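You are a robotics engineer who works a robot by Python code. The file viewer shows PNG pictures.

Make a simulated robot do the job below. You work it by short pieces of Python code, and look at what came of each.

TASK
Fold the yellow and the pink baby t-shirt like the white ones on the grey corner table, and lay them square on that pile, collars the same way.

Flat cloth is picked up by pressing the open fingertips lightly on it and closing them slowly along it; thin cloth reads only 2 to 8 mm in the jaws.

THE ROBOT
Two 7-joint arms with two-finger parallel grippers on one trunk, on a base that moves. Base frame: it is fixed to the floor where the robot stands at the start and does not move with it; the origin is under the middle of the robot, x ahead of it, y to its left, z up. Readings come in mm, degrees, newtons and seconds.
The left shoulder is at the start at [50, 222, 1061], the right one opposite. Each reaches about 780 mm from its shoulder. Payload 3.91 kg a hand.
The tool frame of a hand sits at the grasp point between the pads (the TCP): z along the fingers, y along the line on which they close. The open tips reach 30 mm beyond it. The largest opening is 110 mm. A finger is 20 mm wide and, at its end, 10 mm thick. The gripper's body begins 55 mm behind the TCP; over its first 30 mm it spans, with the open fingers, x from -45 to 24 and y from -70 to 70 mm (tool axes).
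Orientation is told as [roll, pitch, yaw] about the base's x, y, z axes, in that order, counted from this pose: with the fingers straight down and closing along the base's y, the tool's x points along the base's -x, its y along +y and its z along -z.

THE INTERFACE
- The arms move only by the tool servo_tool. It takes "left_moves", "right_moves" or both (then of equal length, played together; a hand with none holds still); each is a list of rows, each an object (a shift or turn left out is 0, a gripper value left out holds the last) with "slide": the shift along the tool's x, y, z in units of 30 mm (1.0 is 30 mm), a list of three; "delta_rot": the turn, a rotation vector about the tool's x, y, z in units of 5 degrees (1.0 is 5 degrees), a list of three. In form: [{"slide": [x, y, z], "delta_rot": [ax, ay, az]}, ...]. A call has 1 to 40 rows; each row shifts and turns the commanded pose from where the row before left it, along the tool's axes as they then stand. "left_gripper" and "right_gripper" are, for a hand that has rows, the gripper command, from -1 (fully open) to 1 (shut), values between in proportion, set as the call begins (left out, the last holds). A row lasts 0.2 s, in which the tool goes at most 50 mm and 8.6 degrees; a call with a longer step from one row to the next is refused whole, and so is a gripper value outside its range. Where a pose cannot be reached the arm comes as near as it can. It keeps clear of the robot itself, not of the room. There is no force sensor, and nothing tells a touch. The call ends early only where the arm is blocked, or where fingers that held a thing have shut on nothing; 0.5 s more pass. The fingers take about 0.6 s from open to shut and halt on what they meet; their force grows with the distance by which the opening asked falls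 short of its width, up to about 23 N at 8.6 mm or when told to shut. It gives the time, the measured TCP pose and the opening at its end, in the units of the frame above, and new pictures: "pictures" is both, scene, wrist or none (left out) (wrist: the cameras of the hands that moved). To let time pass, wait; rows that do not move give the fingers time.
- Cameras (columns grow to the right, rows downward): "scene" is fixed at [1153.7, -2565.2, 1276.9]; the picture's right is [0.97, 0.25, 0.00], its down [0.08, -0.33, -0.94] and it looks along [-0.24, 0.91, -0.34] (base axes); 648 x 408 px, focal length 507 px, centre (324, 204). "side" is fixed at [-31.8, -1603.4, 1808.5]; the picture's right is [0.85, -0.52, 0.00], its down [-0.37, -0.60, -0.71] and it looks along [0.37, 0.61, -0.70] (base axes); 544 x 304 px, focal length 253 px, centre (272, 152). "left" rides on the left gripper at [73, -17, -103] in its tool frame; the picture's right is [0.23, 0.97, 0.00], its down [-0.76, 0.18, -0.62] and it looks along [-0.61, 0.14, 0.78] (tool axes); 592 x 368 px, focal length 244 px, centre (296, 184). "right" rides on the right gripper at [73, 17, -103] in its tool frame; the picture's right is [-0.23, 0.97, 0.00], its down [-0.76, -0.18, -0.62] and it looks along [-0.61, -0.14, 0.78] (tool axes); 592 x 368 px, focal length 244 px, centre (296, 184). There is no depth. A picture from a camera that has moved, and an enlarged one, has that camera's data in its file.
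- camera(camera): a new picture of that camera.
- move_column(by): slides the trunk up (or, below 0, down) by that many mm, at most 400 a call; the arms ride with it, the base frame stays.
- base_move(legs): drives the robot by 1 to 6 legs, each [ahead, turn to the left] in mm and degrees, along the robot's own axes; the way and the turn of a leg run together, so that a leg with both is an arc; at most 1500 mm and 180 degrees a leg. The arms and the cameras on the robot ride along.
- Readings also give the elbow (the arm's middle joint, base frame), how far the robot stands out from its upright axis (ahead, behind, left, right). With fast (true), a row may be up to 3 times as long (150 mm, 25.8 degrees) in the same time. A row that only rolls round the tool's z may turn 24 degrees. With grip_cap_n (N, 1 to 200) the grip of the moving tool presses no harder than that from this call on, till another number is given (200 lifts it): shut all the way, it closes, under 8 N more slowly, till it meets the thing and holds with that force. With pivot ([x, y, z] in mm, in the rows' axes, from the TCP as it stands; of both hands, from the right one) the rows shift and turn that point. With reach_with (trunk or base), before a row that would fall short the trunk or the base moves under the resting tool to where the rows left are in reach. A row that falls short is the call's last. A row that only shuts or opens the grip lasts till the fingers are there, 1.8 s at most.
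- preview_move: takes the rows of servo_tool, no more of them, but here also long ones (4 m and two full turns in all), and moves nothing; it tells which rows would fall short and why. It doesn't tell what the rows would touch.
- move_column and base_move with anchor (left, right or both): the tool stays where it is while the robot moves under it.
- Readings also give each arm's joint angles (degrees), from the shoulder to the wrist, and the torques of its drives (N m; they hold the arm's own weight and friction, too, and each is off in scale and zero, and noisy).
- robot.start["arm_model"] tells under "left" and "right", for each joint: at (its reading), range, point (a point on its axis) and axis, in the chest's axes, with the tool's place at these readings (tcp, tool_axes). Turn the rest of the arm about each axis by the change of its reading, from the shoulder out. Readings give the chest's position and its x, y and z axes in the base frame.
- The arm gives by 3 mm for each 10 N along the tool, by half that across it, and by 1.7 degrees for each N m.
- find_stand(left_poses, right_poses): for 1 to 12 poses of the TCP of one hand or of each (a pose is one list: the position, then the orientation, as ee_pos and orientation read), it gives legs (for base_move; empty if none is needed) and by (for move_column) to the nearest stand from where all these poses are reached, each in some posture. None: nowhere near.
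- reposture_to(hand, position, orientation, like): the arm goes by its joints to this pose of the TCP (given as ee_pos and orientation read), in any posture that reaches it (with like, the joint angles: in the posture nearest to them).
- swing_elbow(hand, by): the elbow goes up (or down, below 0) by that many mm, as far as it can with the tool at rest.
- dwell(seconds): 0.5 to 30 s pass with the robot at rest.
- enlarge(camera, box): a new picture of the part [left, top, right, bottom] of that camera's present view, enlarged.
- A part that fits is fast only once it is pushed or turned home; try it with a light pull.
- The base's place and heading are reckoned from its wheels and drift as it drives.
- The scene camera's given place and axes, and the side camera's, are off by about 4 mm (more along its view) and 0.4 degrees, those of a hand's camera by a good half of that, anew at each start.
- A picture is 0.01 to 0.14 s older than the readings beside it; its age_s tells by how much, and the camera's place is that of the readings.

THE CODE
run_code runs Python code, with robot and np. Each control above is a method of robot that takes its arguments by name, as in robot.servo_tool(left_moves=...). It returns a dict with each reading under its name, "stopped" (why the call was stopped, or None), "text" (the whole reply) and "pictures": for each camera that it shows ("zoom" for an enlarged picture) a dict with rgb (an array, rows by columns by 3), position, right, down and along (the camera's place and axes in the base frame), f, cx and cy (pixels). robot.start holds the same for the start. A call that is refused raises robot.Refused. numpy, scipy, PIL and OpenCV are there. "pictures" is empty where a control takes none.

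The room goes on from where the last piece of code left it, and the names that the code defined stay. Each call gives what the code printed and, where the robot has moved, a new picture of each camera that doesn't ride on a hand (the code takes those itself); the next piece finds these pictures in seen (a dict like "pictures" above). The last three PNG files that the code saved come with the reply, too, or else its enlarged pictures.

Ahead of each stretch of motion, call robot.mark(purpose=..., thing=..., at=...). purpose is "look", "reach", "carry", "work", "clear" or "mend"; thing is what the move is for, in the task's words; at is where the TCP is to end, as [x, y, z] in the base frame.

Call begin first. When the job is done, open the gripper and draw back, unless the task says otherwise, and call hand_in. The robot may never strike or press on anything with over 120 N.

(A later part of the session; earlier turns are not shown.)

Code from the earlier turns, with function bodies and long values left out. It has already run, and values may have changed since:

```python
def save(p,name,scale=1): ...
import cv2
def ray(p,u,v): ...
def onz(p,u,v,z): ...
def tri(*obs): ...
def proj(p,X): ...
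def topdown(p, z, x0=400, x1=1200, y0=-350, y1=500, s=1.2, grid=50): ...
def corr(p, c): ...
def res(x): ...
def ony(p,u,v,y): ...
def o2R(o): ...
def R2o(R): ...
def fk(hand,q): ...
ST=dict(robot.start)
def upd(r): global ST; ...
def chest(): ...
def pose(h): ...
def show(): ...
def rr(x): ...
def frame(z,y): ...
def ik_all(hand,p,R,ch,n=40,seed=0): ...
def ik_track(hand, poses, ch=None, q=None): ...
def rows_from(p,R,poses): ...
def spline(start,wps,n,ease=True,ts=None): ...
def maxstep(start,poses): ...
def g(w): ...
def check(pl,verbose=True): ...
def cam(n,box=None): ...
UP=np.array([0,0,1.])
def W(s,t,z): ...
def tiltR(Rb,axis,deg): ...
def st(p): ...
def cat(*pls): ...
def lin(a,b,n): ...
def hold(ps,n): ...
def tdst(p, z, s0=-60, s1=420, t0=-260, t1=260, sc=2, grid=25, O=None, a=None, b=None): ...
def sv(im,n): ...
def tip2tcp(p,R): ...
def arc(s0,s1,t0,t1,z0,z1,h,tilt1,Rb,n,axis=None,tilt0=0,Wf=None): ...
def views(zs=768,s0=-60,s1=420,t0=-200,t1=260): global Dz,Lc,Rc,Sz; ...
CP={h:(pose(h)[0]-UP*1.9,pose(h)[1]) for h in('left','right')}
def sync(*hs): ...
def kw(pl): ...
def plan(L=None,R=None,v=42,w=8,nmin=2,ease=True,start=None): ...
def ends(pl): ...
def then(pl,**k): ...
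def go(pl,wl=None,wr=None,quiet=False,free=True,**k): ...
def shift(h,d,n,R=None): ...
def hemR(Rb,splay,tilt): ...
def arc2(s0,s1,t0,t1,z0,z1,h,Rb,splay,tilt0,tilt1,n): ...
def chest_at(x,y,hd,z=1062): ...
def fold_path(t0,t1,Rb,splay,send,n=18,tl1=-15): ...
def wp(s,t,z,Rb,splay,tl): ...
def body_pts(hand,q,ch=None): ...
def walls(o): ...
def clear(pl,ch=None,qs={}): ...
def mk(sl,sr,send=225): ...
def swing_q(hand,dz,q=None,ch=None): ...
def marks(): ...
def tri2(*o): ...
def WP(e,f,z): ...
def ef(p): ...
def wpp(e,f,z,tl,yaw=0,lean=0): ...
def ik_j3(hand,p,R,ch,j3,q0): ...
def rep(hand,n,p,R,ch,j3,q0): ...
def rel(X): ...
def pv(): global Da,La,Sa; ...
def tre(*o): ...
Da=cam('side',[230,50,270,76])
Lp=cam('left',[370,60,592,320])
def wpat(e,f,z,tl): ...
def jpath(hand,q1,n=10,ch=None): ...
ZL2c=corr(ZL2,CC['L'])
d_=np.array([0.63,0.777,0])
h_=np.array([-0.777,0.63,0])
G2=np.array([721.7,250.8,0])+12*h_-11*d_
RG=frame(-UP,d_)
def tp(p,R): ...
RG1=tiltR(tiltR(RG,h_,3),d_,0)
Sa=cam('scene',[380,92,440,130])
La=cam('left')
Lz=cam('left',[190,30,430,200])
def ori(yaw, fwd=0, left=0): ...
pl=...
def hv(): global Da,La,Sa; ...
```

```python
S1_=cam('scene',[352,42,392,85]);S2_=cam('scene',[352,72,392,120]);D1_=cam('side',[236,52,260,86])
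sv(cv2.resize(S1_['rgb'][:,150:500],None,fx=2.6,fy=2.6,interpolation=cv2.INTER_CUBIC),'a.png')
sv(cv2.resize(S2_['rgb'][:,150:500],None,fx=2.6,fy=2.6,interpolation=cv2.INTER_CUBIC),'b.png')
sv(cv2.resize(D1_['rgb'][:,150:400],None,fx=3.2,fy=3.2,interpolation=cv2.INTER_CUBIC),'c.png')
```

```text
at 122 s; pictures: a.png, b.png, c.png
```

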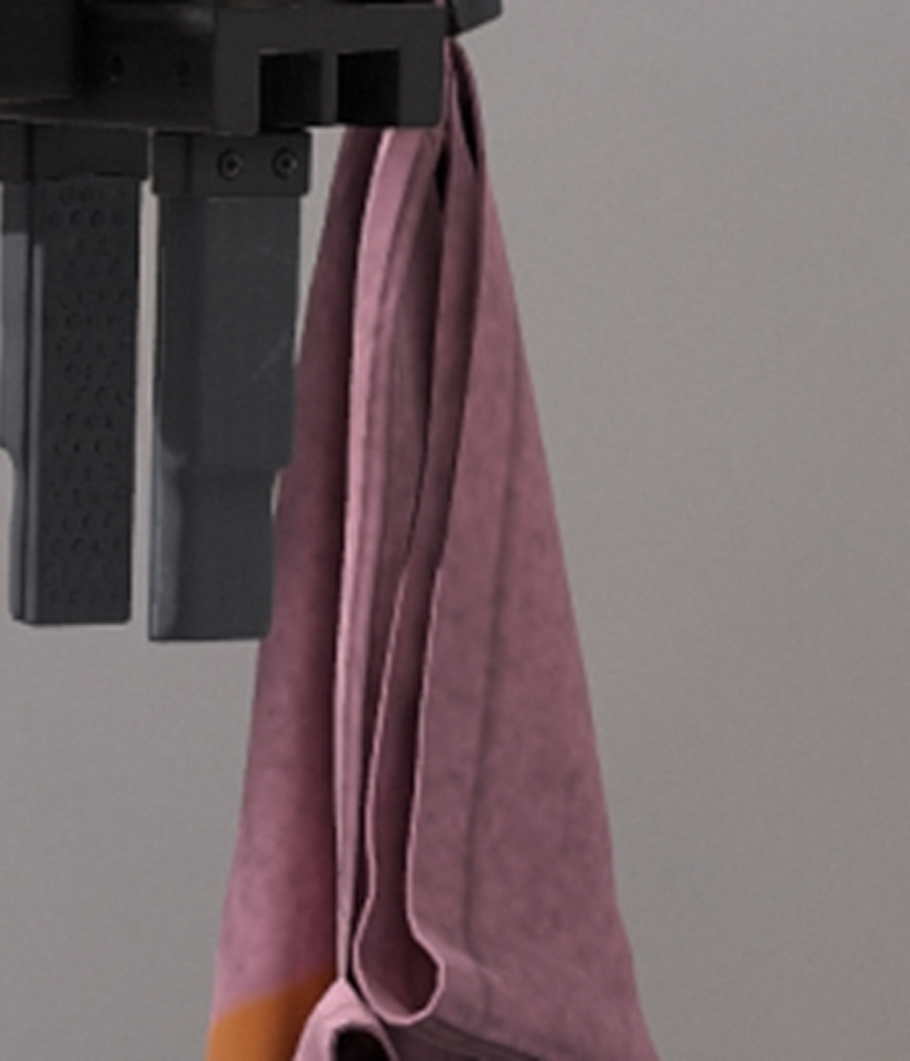

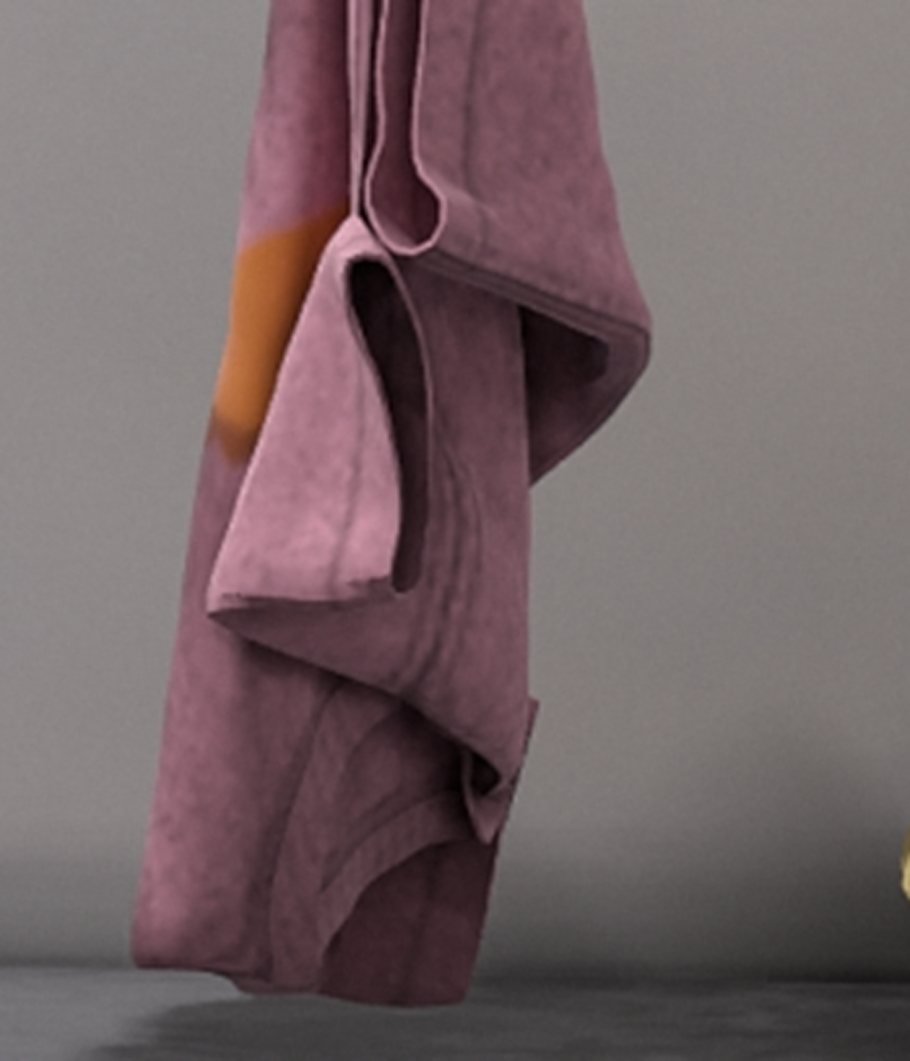

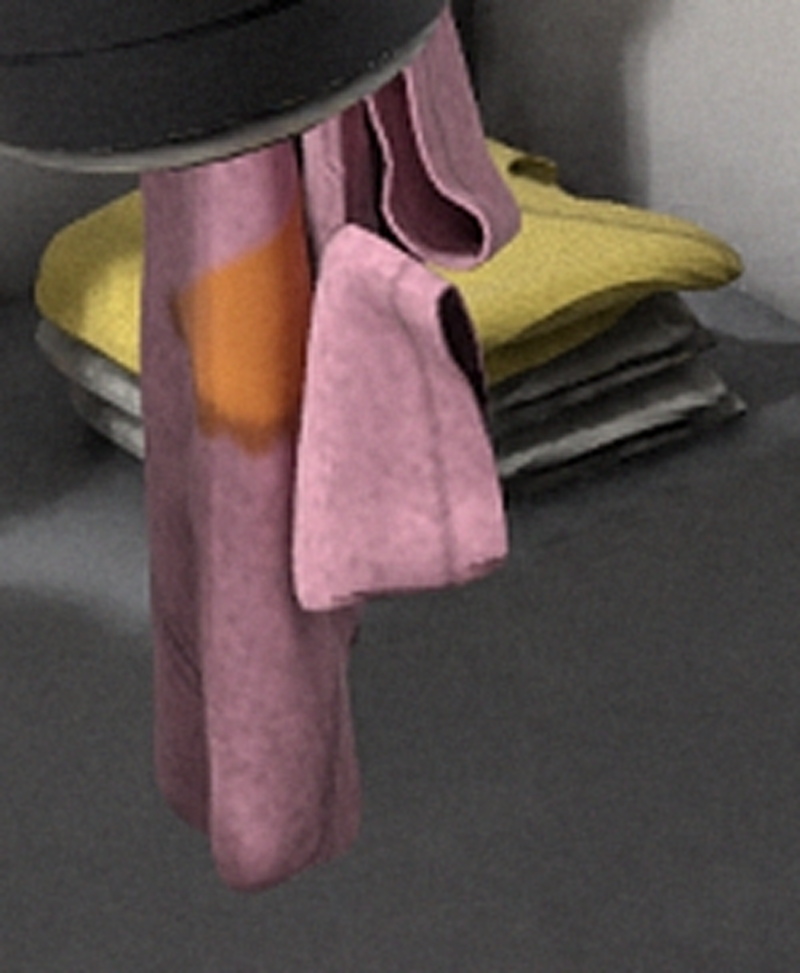

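```python
def s1(u,v): return (S1_,150+u/2.6,v/2.6)
def s2(u,v): return (S2_,150+u/2.6,v/2.6)
def d1(u,v): return (D1_,150+u/3.2,v/3.2)
tipL=pose('left')[0]+30*pose('left')[1][:,2];print('tips',tipL)
print('C1 bottom',tri(s2(405,255),d1(462,268)))
print('C1 outer',tri(s2(440,212),d1(488,235)))
print('C1 inner',tri(s2(368,205),d1(385,205)))
print('seam far bend',tri(s2(652,340),d1(520,215)))
print('sleeve top',tri(s2(357,215),d1(345,226)))
print('cuff top',tri(s2(360,255),d1(447,285)))
print('cuff bottom',tri(s2(398,592),d1(506,555)))
print('sleeve bend',tri(s2(208,608),d1(305,608)))
print('bottom',tri(s2(140,968),d1(240,890)))
```

```text
tips [7.24864118e+02 6.27521956e-01 1.19077438e+03]
C1 bottom (array([ 735.9,  -46.3, 1007.3]), [0.6, 0.6])
C1 outer (array([ 743.1,  -48.3, 1016. ]), [0.6, 0.6])
C1 inner (array([ 724.7,  -27. , 1017.1]), [2.0, 2.0])
seam far bend (array([783.4,  15.4, 984.4]), [1.7, 1.7])
sleeve top (array([ 719.2,  -16.9, 1011.7]), [0.5, 0.5])
cuff top (array([ 727.3,  -54.6, 1008.1]), [0.8, 0.8])
cuff bottom (array([738.4, -56.1, 934.8]), [0.7, 0.7])
sleeve bend (array([691.1, -36.4, 925.8]), [0.7, 0.7])
bottom (array([674.3, -17.2, 841.3]), [0.2, 0.2])
at 122 s; pictures: none, as the robot has not moved
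```

```python
print(proj(S1_,tipL),(150+450/2.6,35/2.6))
ax=np.array([0.58,0.815,0]);lat=np.array([0.815,-0.58,0])
def RCl(pitch,camdown=True,az=0):
    z=ax*np.cos(np.radians(pitch))-UP*np.sin(np.radians(pitch))
    R=frame(z,lat)
    if (R[2,0]<0)!=camdown: R=frame(z,-lat)
    return tiltR(R,UP,az)
C1=np.array([737,-44,1022.])
for cd in(True,False):
    R=RCl(20,cd);pre=tp(C1-R[:,2]*70,R)
    pl=plan(R=[pre],v=42);print(cd,R2o(R).round());check(pl);clear(pl)
    print([ (s[0].round().astype(int).tolist()) for s in ik_all('right',*pre,chest(),12)])
```

```text
[309.50405374  17.87772463] (323.0769230769231, 13.461538461538462)
True [ -0. -70.  55.]
rows 27 every row is in reach
right end q [  89.   61. -116.  129.  -17.   -8.   92.] elbow [ 442. -498. 1226.] max elbow y -462.0 min elbow z 1226.0 err 0.0
arm gap 166.0 at 26 left/far wall [122. 304.] table 241.0
[[27, 55, -45, 129, -113, 31, 170], [75, 63, -100, 129, -152, 9, -136], [80, 63, -105, 129, 16, -8, 57], [80, 63, -105, 129, -164, 8, -123], [85, 62, -111, 129, -3, -8, 78], [84, 62, -110, 129, 1, -8, 74], [86, 61, -113, 129, -7, -8, 81], [83, 62, -109, 129, 4, -8, 70], [92, 60, -119, 129, -27, -9, 103], [61, 63, -84, 129, -129, 13, -163], [69, 63, -93, 129, 40, -11, 30], [69, 63, -93, 129, -139, 11, -150]]
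False [   0.   70. -125.]
rows 12 every row is in reach
right end q [  64.   63.  -87.  129. -132.   12.   21.] elbow [ 417. -500. 1171.] max elbow y -478.0 min elbow z 1171.0 err 0.0
arm gap 154.0 at 11 left/far wall [122. 326.] table 271.0
[[63, 63, -86, 129, -131, 13, 20], [99, 58, -127, 129, -43, -11, -58], [43, 61, -63, 129, -117, 21, 1], [57, 63, -79, 129, -125, 15, 12], [59, 63, -82, 129, -128, 14, 15], [110, 52, -141, 129, -61, -19, -36], [106, 54, -136, 129, -56, -16, -43], [100, 57, -128, 129, -46, -12, -55], [101, 57, -129, 129, -47, -12, -54], [88, 61, -114, 129, -11, -8, -94], [51, 62, -73, 129, -121, 17, 7], [42, 60, -62, 129, -117, 22, 0]]
at 122 s; pictures: scene, side
```

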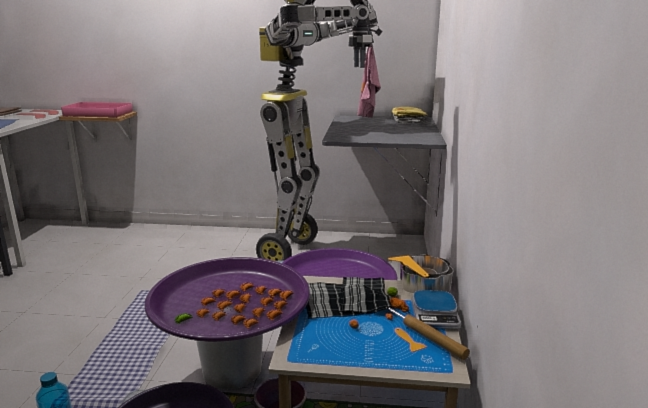

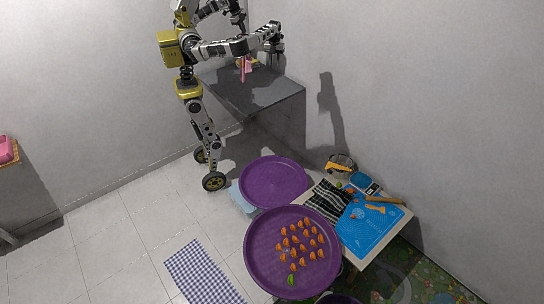

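```python
ch0=chest()
robot.mark(purpose='carry',thing='pink t-shirt',at=[705,80,1219])
upd(robot.base_move(legs=[[-8,11]]));sync();show()
ch1=chest();Rb=ch1[1]@ch0[1].T
def mv(p): return Rb@(np.array(p,float)-ch0[0])+ch1[0]
ax=Rb@ax;lat=Rb@lat;C1=mv(C1);print(C1,ax)
R=RCl(20,False);pre=tp(C1-R[:,2]*75,R)
pl=plan(R=[pre],v=42);check(pl);clear(pl)
```

```text
stopped None
clock 123.2
left_ee_pos [698.2, 81.1, 1218.3]
left_orientation [18.4, -8.5, -55.2]
left_width 4.1
left_joint angles [103.2, 23.1, -73.0, 107.2, 87.7, -108.1, 25.2]
left_elbow [594.0, 340.0, 1306.0]
right_ee_pos [788.5, -268.6, 1135.7]
right_orientation [0.1, -0.2, -125.6]
right_width 34.5
right_joint angles [113.3, 51.7, -106.9, 88.2, -76.0, 92.3, -16.6]
right_elbow [549.0, -429.0, 1310.0]
robot x, y, heading [286.8, 3.6, 3.5]
chest position [289.6, 1.0, 1236.6]
[ 729.14298357   41.70007866 1022.03885754] [ 4.13318647e-01  9.10927691e-01 -1.96303750e-04]
rows 12 every row is in reach
right end q [  65.   64.  -88.  129. -131.   12.   20.] elbow [ 499. -470. 1175.] max elbow y -436.0 min elbow z 1175.0 err 0.0
arm gap 155.0 at 11 left/far wall [ 48. 269.] table 273.0
at 123 s; pictures: scene, side
```

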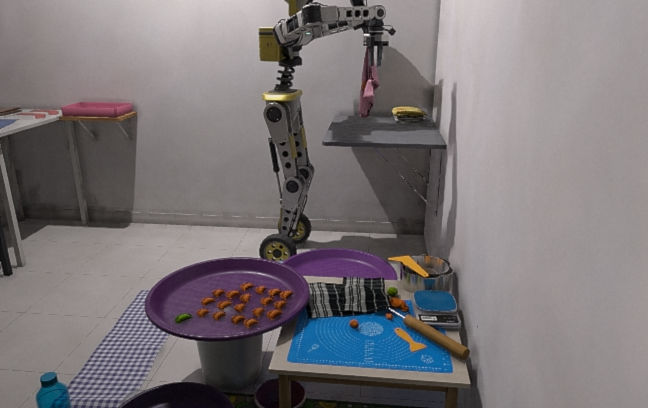

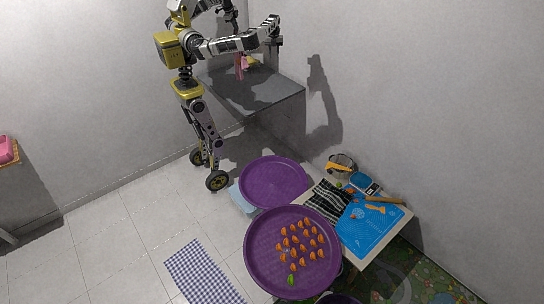

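```python
R=RCl(30,False);pre=tp(C1-R[:,2]*70,R)
pl=plan(R=[tp(C1-R[:,2]*140+UP*10+lat*20,RCl(48,False)),pre],v=42);check(pl);clear(pl)
robot.mark(purpose='reach',thing='pink t-shirt, other hem corner',at=C1.round().tolist())
go(pl,wr=40)
upd(robot.dwell(seconds=0.5)) if False else None
Ra=cam('right');Rz=cam('right',[200,20,420,200]);S2_=cam('scene',[348,62,392,110]);D1_=cam('side',[226,46,254,84])
sv(np.hstack([cv2.resize(Ra['rgb'],None,fx=1.5,fy=1.5),cv2.resize(Rz['rgb'],None,fx=1.5,fy=1.5)]),'a.png');save(S2_,'b.png',2.5);save(D1_,'c.png',2.5)
```

```text
rows 10 every row is in reach
right end q [  83.   60.  -98.  130. -122.   23.   23.] elbow [ 531. -456. 1214.] max elbow y -437.0 min elbow z 1214.0 err 0.0
arm gap 120.0 at 8 left/far wall [ 48. 276.] table 300.0
right [ 693.7  -36.9 1072. ] [-0.1, 60.1, -114.5] w 40.5 off [ 0.3  0.3 -0. ] [ 0.1  0.  -0. ] elbow [532.0, -455.1, 1217.0] q [84.5, 59.5, -99.9, 129.9, -123.1, 22.3, 24.7]
t 129.7 chest [289.6, 0.7, 1236.7]
at 130 s; pictures: scene, side, a.png, b.png, c.png
```

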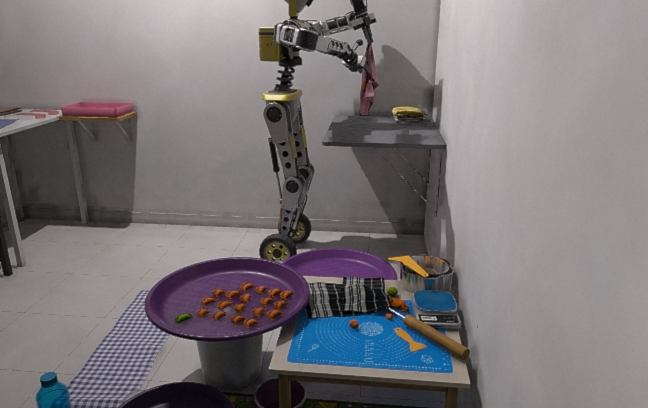

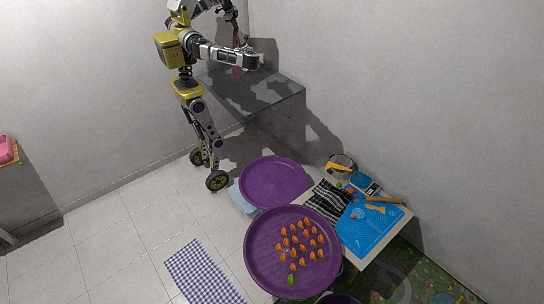

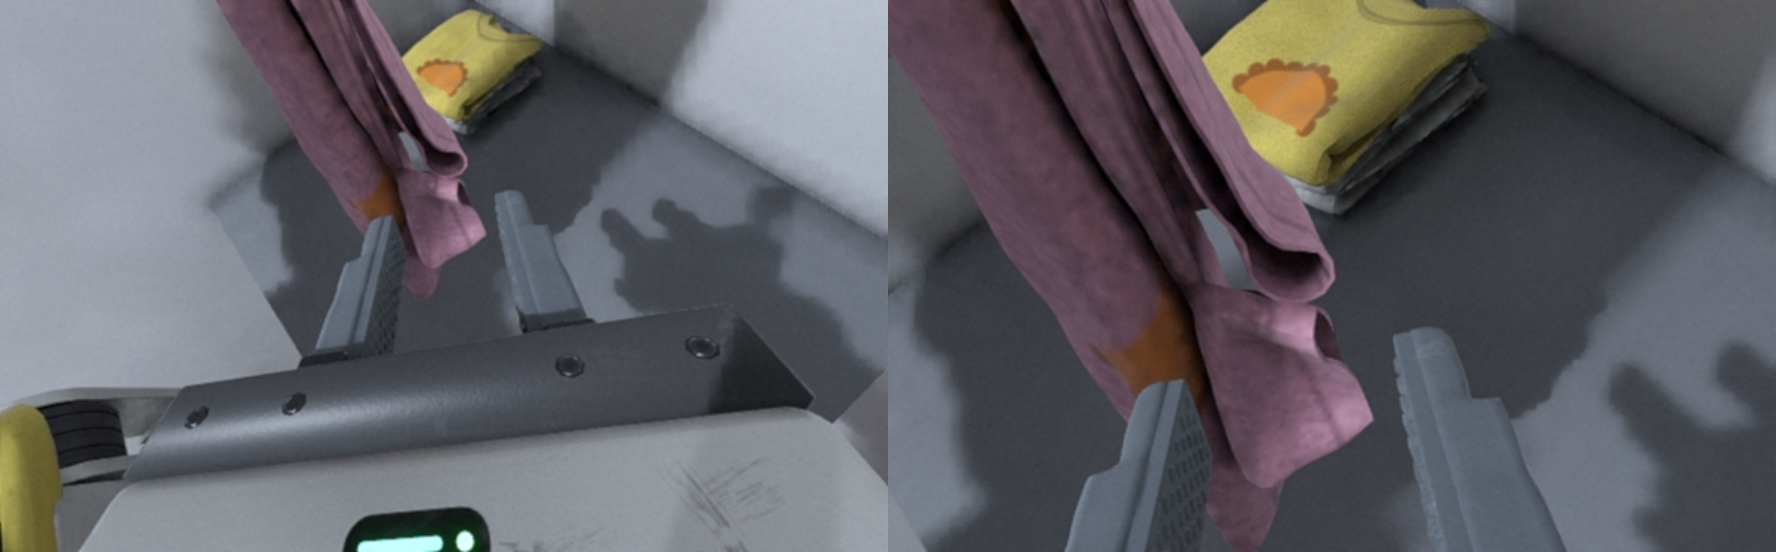

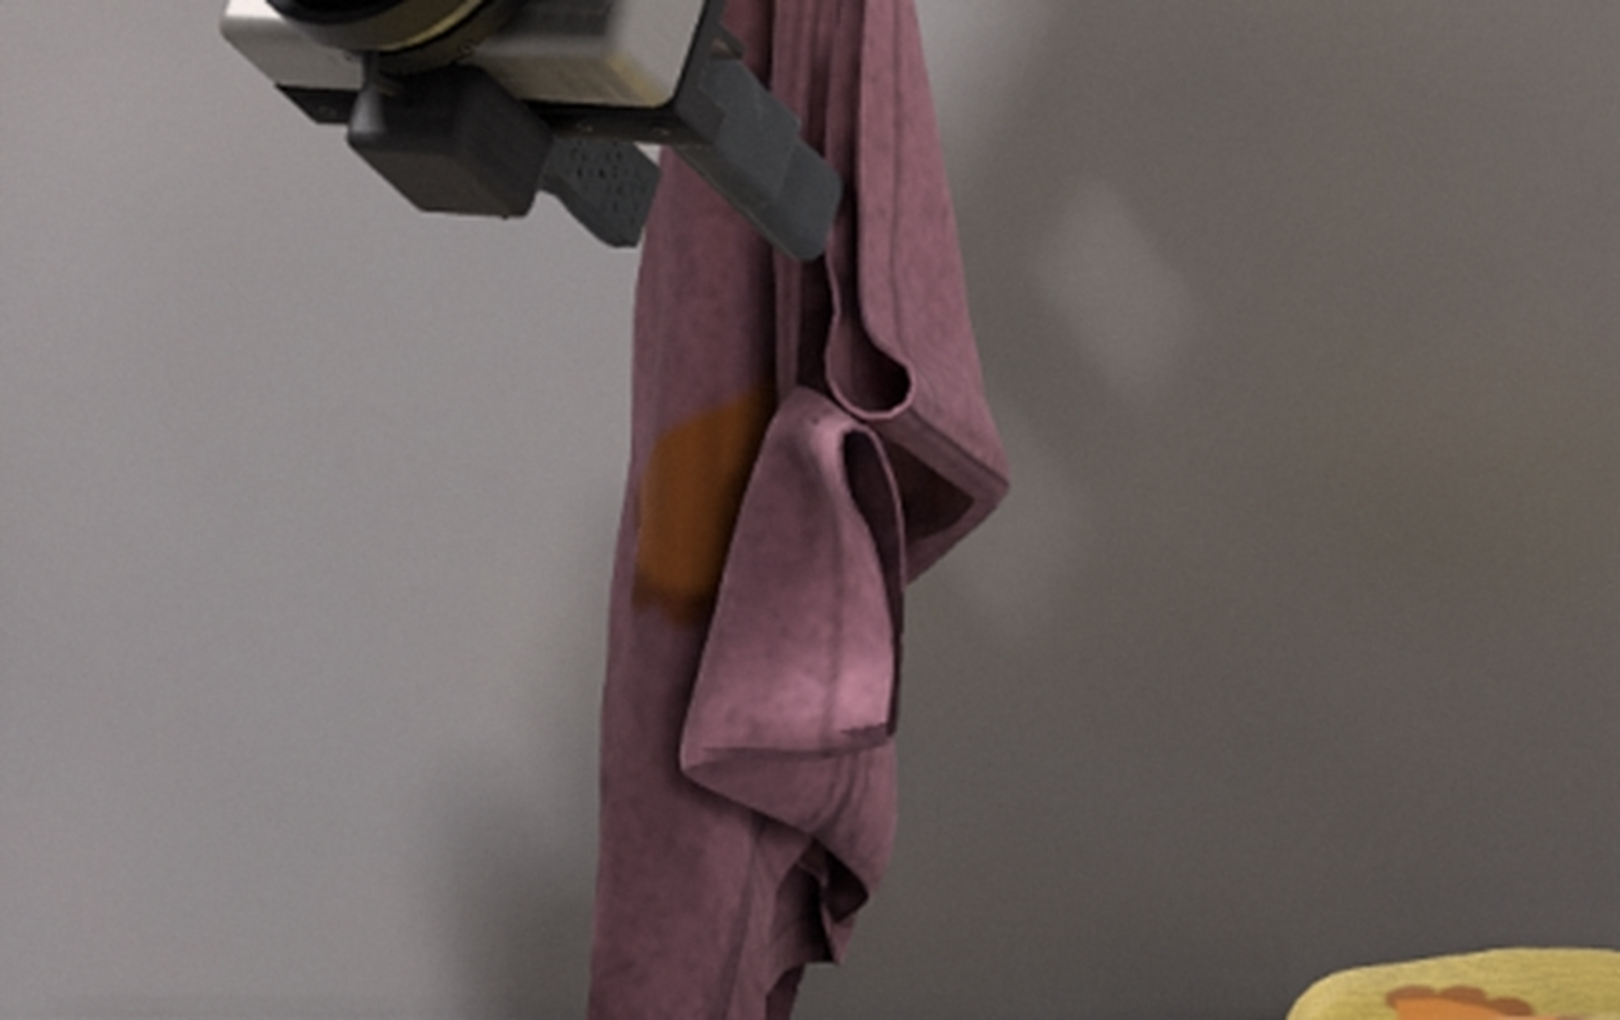

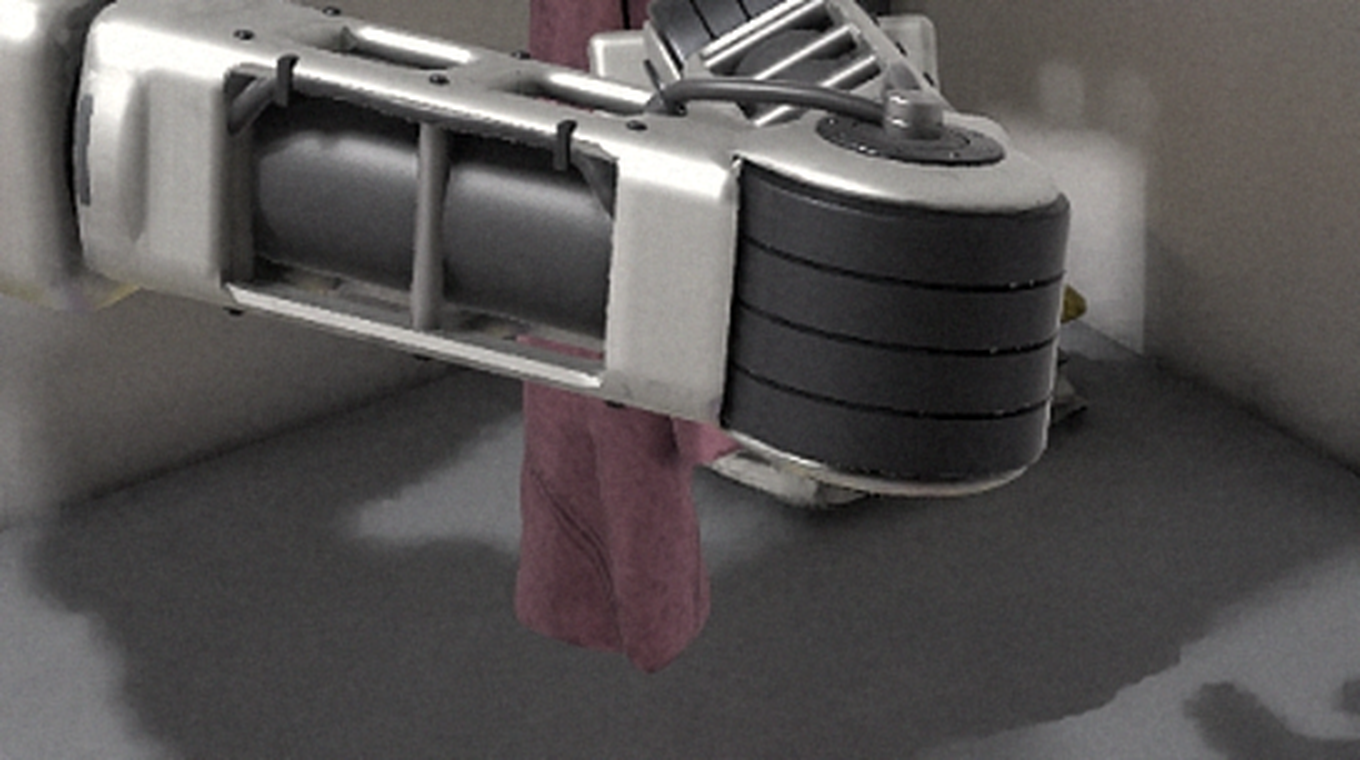

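```python
import inspect
Ra=cam('right'); save(Ra,'a.png',2)
Sc=cam('scene'); save(Sc,'b.png',2)
Sd=cam('side'); save(Sd,'c.png',2)
```

```text
at 130 s; pictures: a.png, b.png, c.png
```

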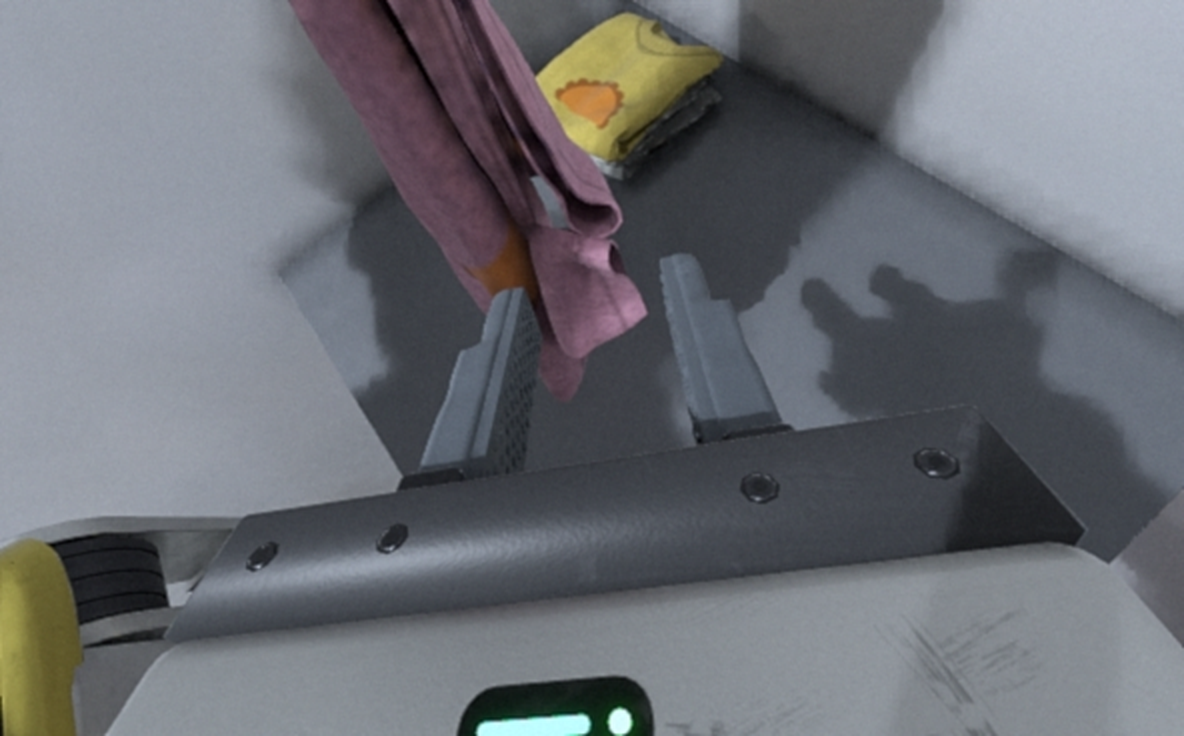

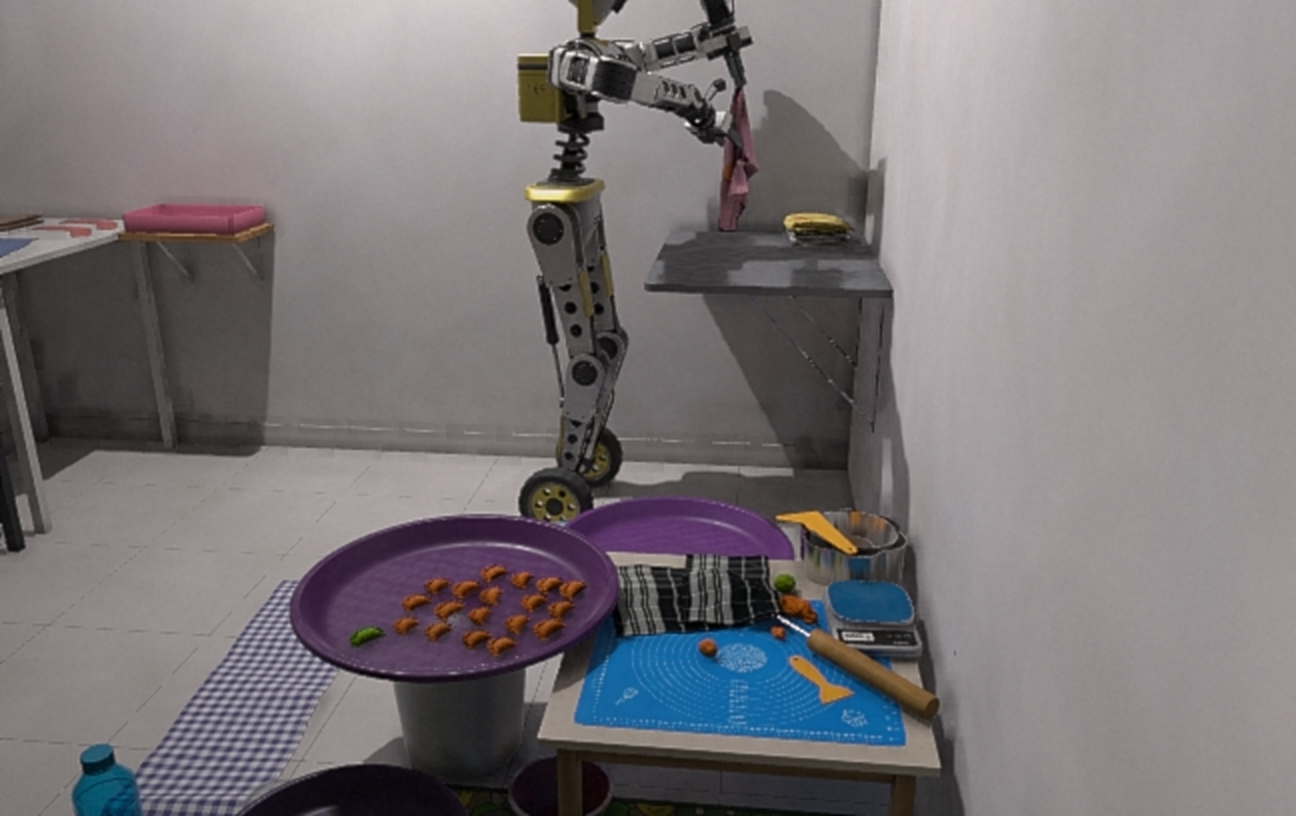

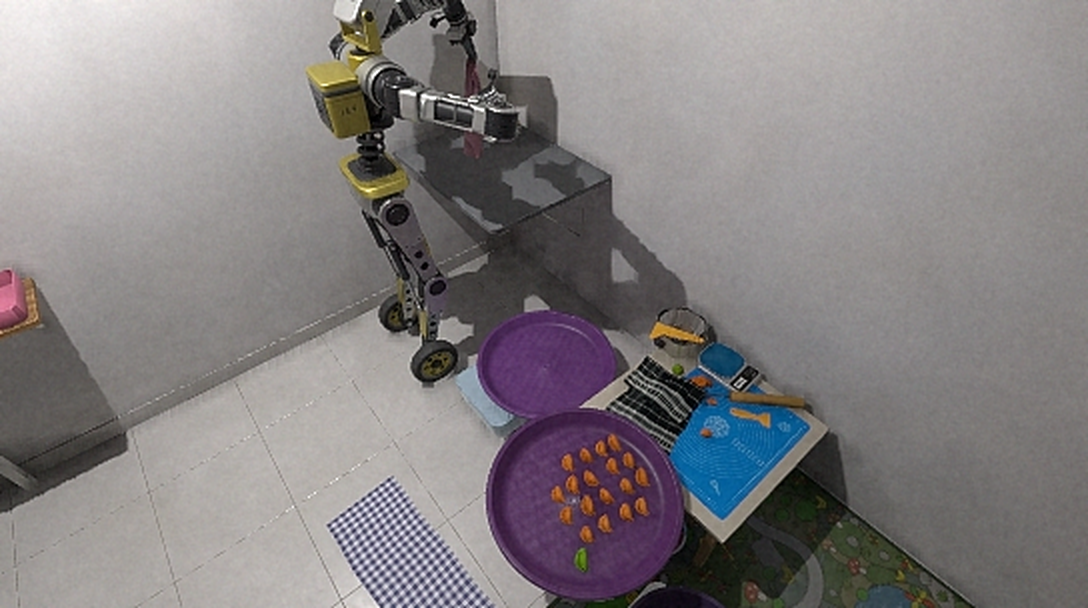

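```python
Rz=cam('right',[220,40,380,160]); save(Rz,'a.png',1.5)
print({k:(v if k!='rgb' else v.shape) for k,v in Rz.items()})
S2_=cam('scene',[335,35,405,120]); save(S2_,'b.png',2)
print({k:(v if k!='rgb' else v.shape) for k,v in S2_.items()})
La=cam('left'); save(La,'c.png',2)
show()
```

```text
{'position': array([ 687.70846883,  -92.51570154, 1187.84630175]), 'right': array([ 0.84097574, -0.50417641, -0.19655058]), 'down': array([-0.54040721, -0.76408083, -0.35217053]), 'along': array([ 0.02746803,  0.40233533, -0.91499657]), 'f': 746.6, 'cx': 283.7, 'cy': 441.6, 'age_s': 0.044, 'rgb': (368, 592, 3)}
{'position': array([ 1154.42271453, -2566.06198363,  1276.88984839]), 'right': array([0.96810542, 0.25035871, 0.00187759]), 'down': array([ 0.08503343, -0.32157863, -0.94310476]), 'along': array([-0.23556098,  0.91322114, -0.33259976]), 'f': 2435.3, 'cx': 103.2, 'cy': 811.2, 'age_s': 0.102, 'rgb': (408, 648, 3)}
stopped None
clock 129.7
left_ee_pos [698.1, 80.8, 1218.5]
left_orientation [18.4, -8.5, -55.2]
left_width 4.1
left_joint angles [103.2, 23.1, -73.0, 107.2, 87.7, -108.1, 25.2]
left_elbow [593.0, 340.0, 1307.0]
right_ee_pos [693.7, -36.9, 1072.0]
right_orientation [-0.1, 60.1, -114.5]
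right_width 40.5
right_joint angles [84.5, 59.5, -99.9, 129.9, -123.1, 22.3, 24.7]
right_elbow [532.0, -455.1, 1217.0]
robot x, y, heading [286.8, 3.6, 3.5]
chest position [289.6, 0.7, 1236.7]
at 130 s; pictures: a.png, b.png, c.png
```

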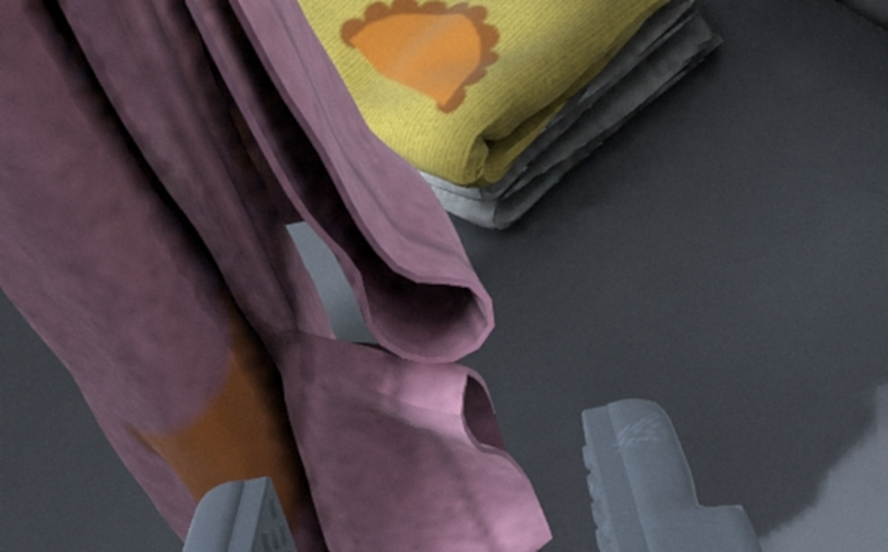

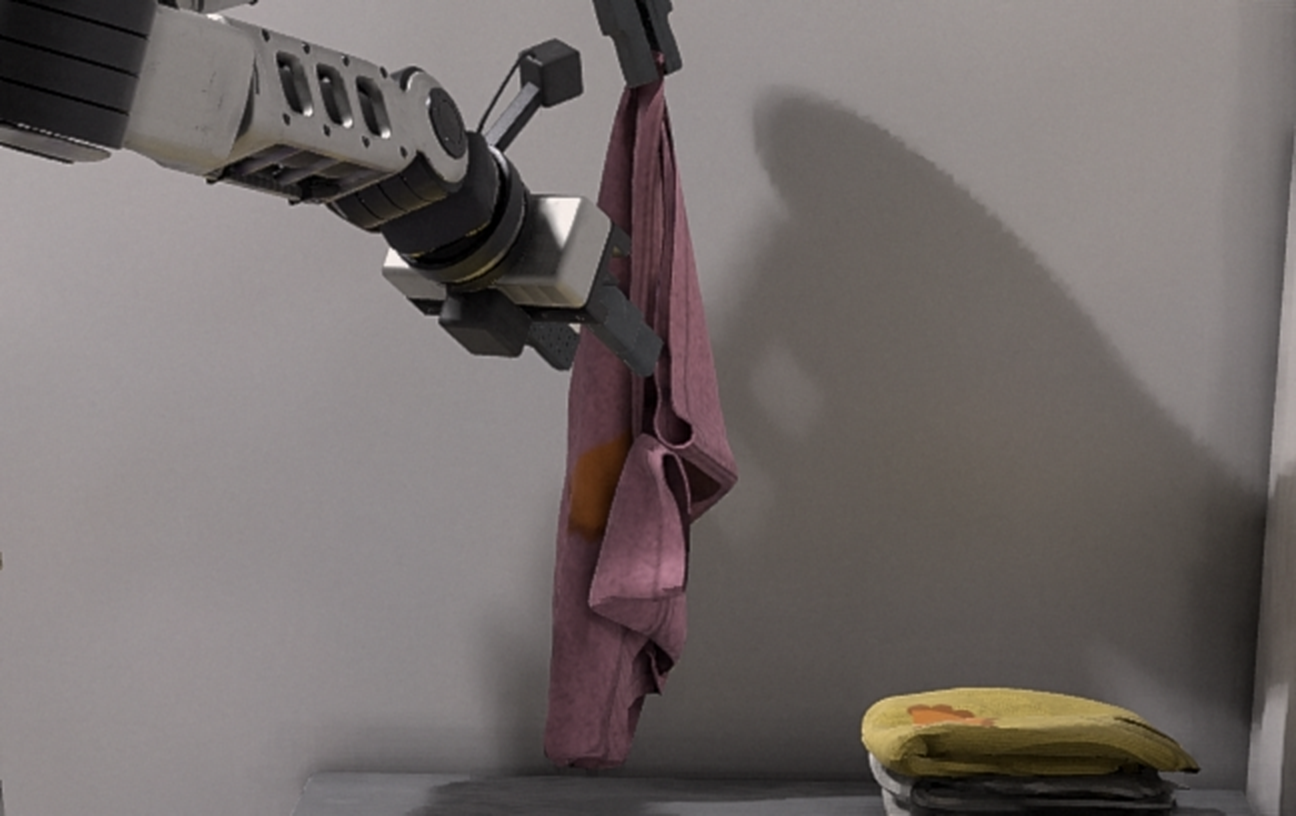

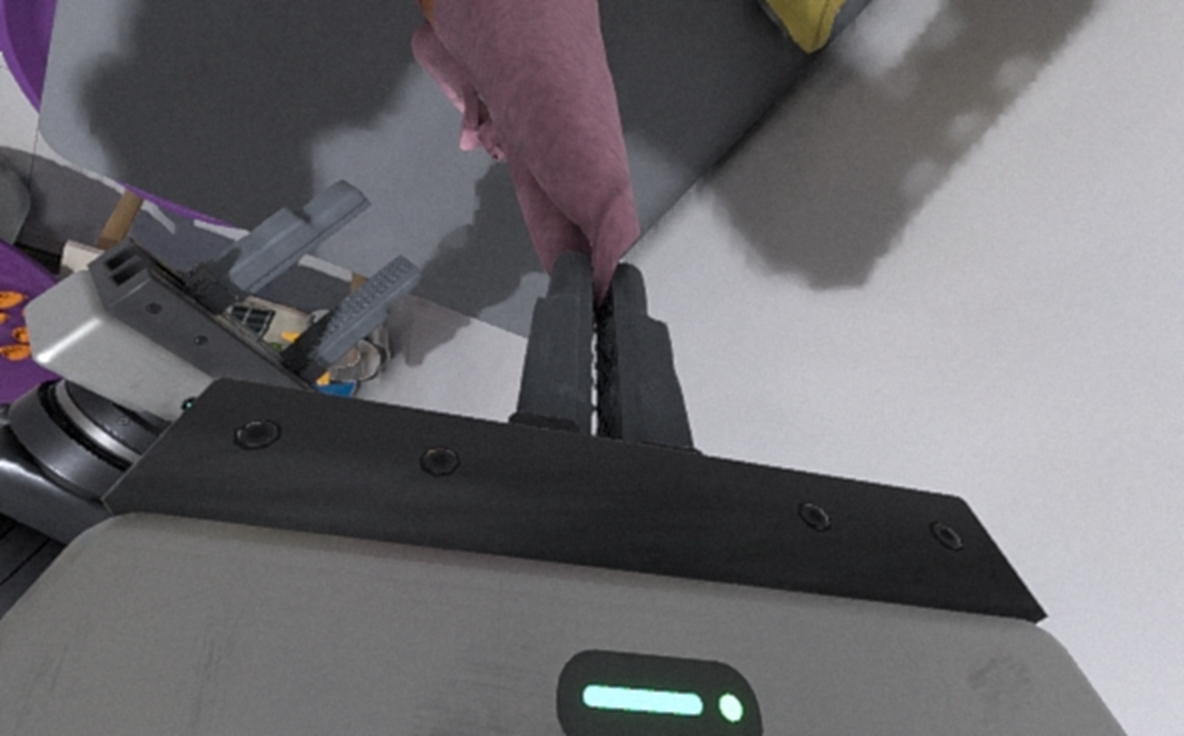

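```python
from PIL import Image, ImageDraw
def fing(h,p=None,R=None,w=None):
    if p is None: p,R=pose(h)
    w=ST[h+'_width'] if w is None else w
    out=[]
    for s in(-1,1):
        out.append([p+R@np.array([x,s*(w/2+y),z]) for z in(30,-10) for x,y in((-10,0),(10,0),(10,10),(-10,10))])
    return np.array(out)
def over(p,boxes,scale,pts=(),name='a.png',crop=None):
    im=Image.fromarray(p['rgb']).resize((int(p['rgb'].shape[1]*scale),int(p['rgb'].shape[0]*scale)),Image.BICUBIC);d=ImageDraw.Draw(im)
    for b,c in boxes:
        u=proj(p,b)*scale
        for i,j in[(0,1),(1,2),(2,3),(3,0),(0,4),(1,5),(2,6),(3,7)]: d.line([tuple(u[i]),tuple(u[j])],fill=c)
    for X in pts:
        u=proj(p,X)*scale;d.ellipse([u[0]-3,u[1]-3,u[0]+3,u[1]+3],outline='yellow')
    if crop: im=im.crop(crop)
    im.save(name)
S3=cam('scene',[350,38,395,100])
bx=[(b,'lime') for b in fing('right')]+[(b,'cyan') for b in fing('left')]
over(S3,bx,3,name='a.png',crop=(500,0,1500,1224))
over(Rz,bx[:2],2,name='b.png')
```

```text
at 130 s; pictures: a.png, b.png
```

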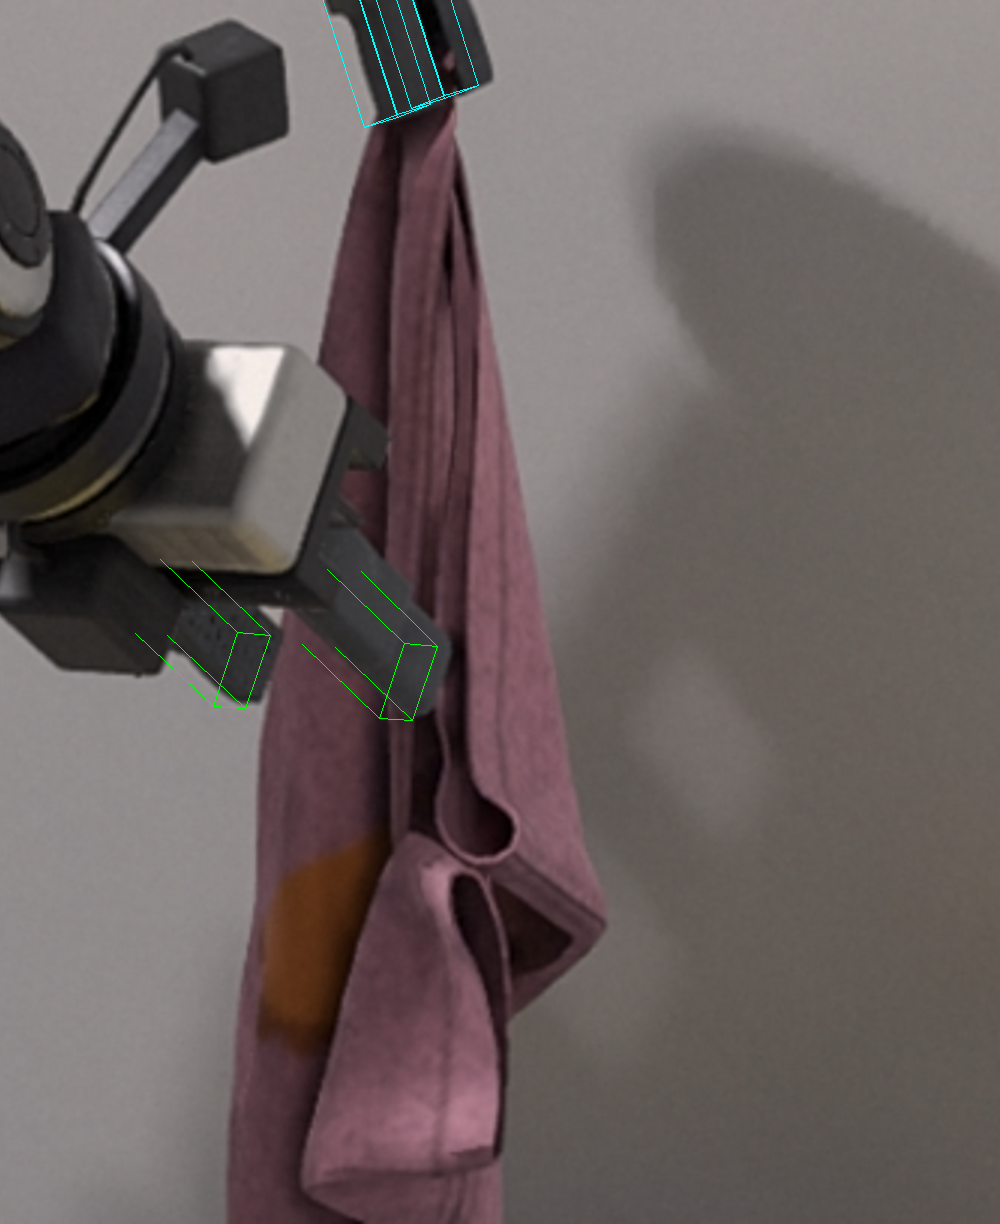

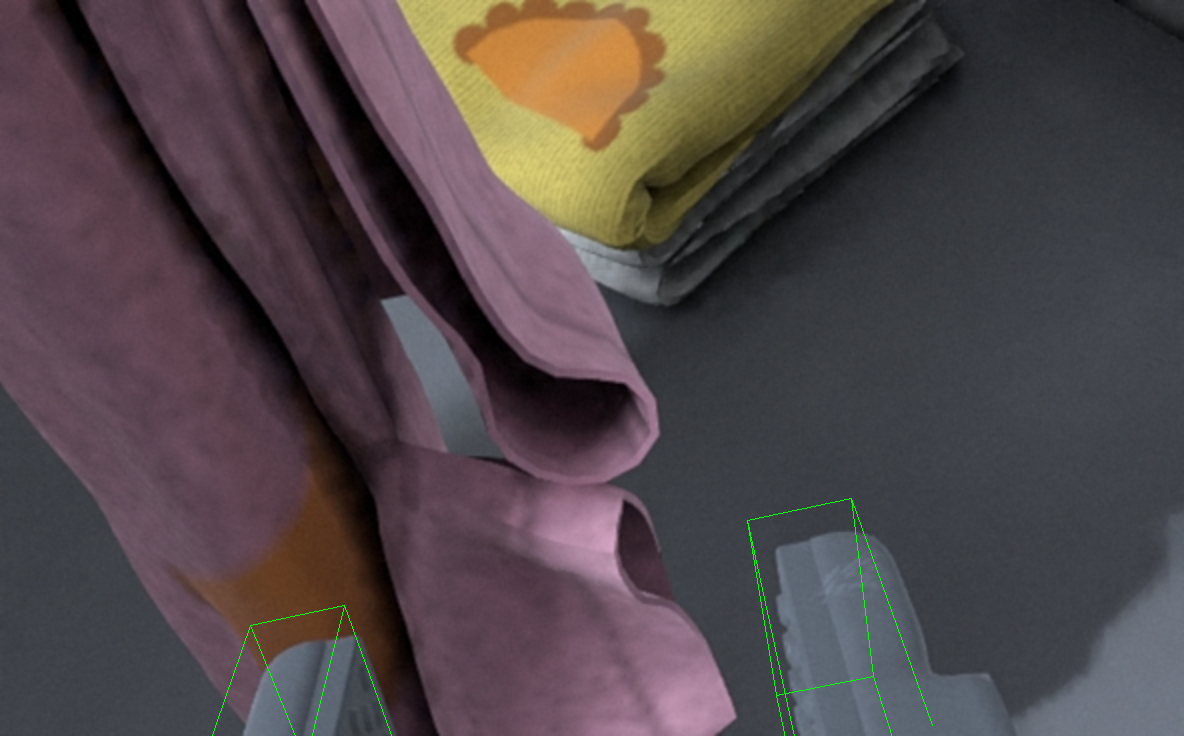

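```python
def s3(u,v): return (S3,(u+500-14)/3,(v+4)/3)
def rz(u,v): return (Rz,(u-10)/2,(v-5)/2)
pR,RR_=pose('right')
pts={'bottom':((490,860),(600,480)),'outer':((518,828),(656,410)),'inner':((440,810),(492,420)),'inner2':((445,765),(470,350)),'kink':((474,778),(530,368)),'sleeve':((412,832),(400,440)),'cuff':((462,872),(625,492))}
for k,(a,b) in pts.items():
    X,e=tri(s3(*a),rz(*b));print(k,X,e,'tool',(RR_.T@(X-pR)).round(1),'ax,lat',((X-C1)@ax).round(1),((X-C1)@lat).round(1))
print(RR_.round(2), C1)
```

```text
bottom [ 732.3   42.8 1005.4] [2.9, 2.9] tool [-13.6   2.3 109.9] ax,lat 2.3 2.4
outer [ 741.2   40.6 1014.3] [1.2, 1.2] tool [ -5.   11.3 107. ] ax,lat 4.0 11.4
inner [ 720.    51.6 1017.6] [0.3, 0.3] tool [ -1.6 -12.6 106.4] ax,lat 5.2 -12.4
inner2 [ 720.9   54.1 1028.8] [0.1, 0.1] tool [  9.5 -12.8 103.1] ax,lat 7.9 -12.6
kink [ 728.    49.4 1025.7] [1.3, 1.3] tool [  6.1  -4.4 103.5] ax,lat 6.5 -4.2
sleeve [ 709.5   64.4 1010.3] [1.5, 1.5] tool [ -4.3 -27.4 116.4] ax,lat 12.6 -27.3
cuff [ 730.1   37.5 1004.3] [1.4, 1.4] tool [-17.4   2.5 105.5] ax,lat -3.4 2.6
[[ 0.21  0.91  0.36]
 [ 0.45 -0.41  0.79]
 [ 0.87 -0.   -0.5 ]] [ 729.14298357   41.70007866 1022.03885754]
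at 130 s; pictures: none, as the robot has not moved
```

```python
P_pre,R_cl=pose('right')
def tl(x,y,z): return (P_pre+R_cl@np.array([x,y,z]),R_cl)
robot.mark(purpose='reach',thing='other hem corner of the pink t-shirt',at=tl(5,1,100)[0].round().tolist())
pl=plan(R=[tl(5,1,56)],v=22)
check(pl);clear(pl)
go(pl,wr=33)
show()
Rz2=cam('right',[220,60,380,180]); save(Rz2,'a.png',2)
S4=cam('scene',[350,55,395,100]); sv(np.array(Image.fromarray(S4['rgb']).resize((1296,816),Image.BICUBIC)),'b.png')
```

```text
rows 4 every row is in reach
right end q [  78.   48.  -96.  122. -132.   25.   31.] elbow [ 571. -415. 1190.] max elbow y -415.0 min elbow z 1190.0 err 0.0
arm gap 103.0 at 3 left/far wall [ 48. 337.] table 276.0
right [ 715.     9.2 1048.6] [0.0, 60.1, -114.5] w 33.4 off [-0.7  0.   0.2] [-0.  -0.  -0.1] elbow [572.0, -415.0, 1191.0] q [78.5, 48.2, -96.6, 122.1, -132.8, 24.6, 32.5]
t 131.2 chest [289.5, 0.7, 1236.0]
stopped None
clock 131.2
left_ee_pos [698.1, 80.8, 1218.5]
left_orientation [18.4, -8.5, -55.2]
left_width 4.1
left_joint angles [103.3, 23.1, -72.9, 107.1, 87.8, -108.2, 25.2]
left_elbow [593.0, 340.0, 1306.0]
right_ee_pos [715.0, 9.2, 1048.6]
right_orientation [0.0, 60.1, -114.5]
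right_width 33.4
right_joint angles [78.5, 48.2, -96.6, 122.1, -132.8, 24.6, 32.5]
right_elbow [572.0, -415.0, 1191.0]
robot x, y, heading [286.8, 3.6, 3.5]
chest position [289.5, 0.7, 1236.0]
at 131 s; pictures: scene, side, a.png, b.png
```

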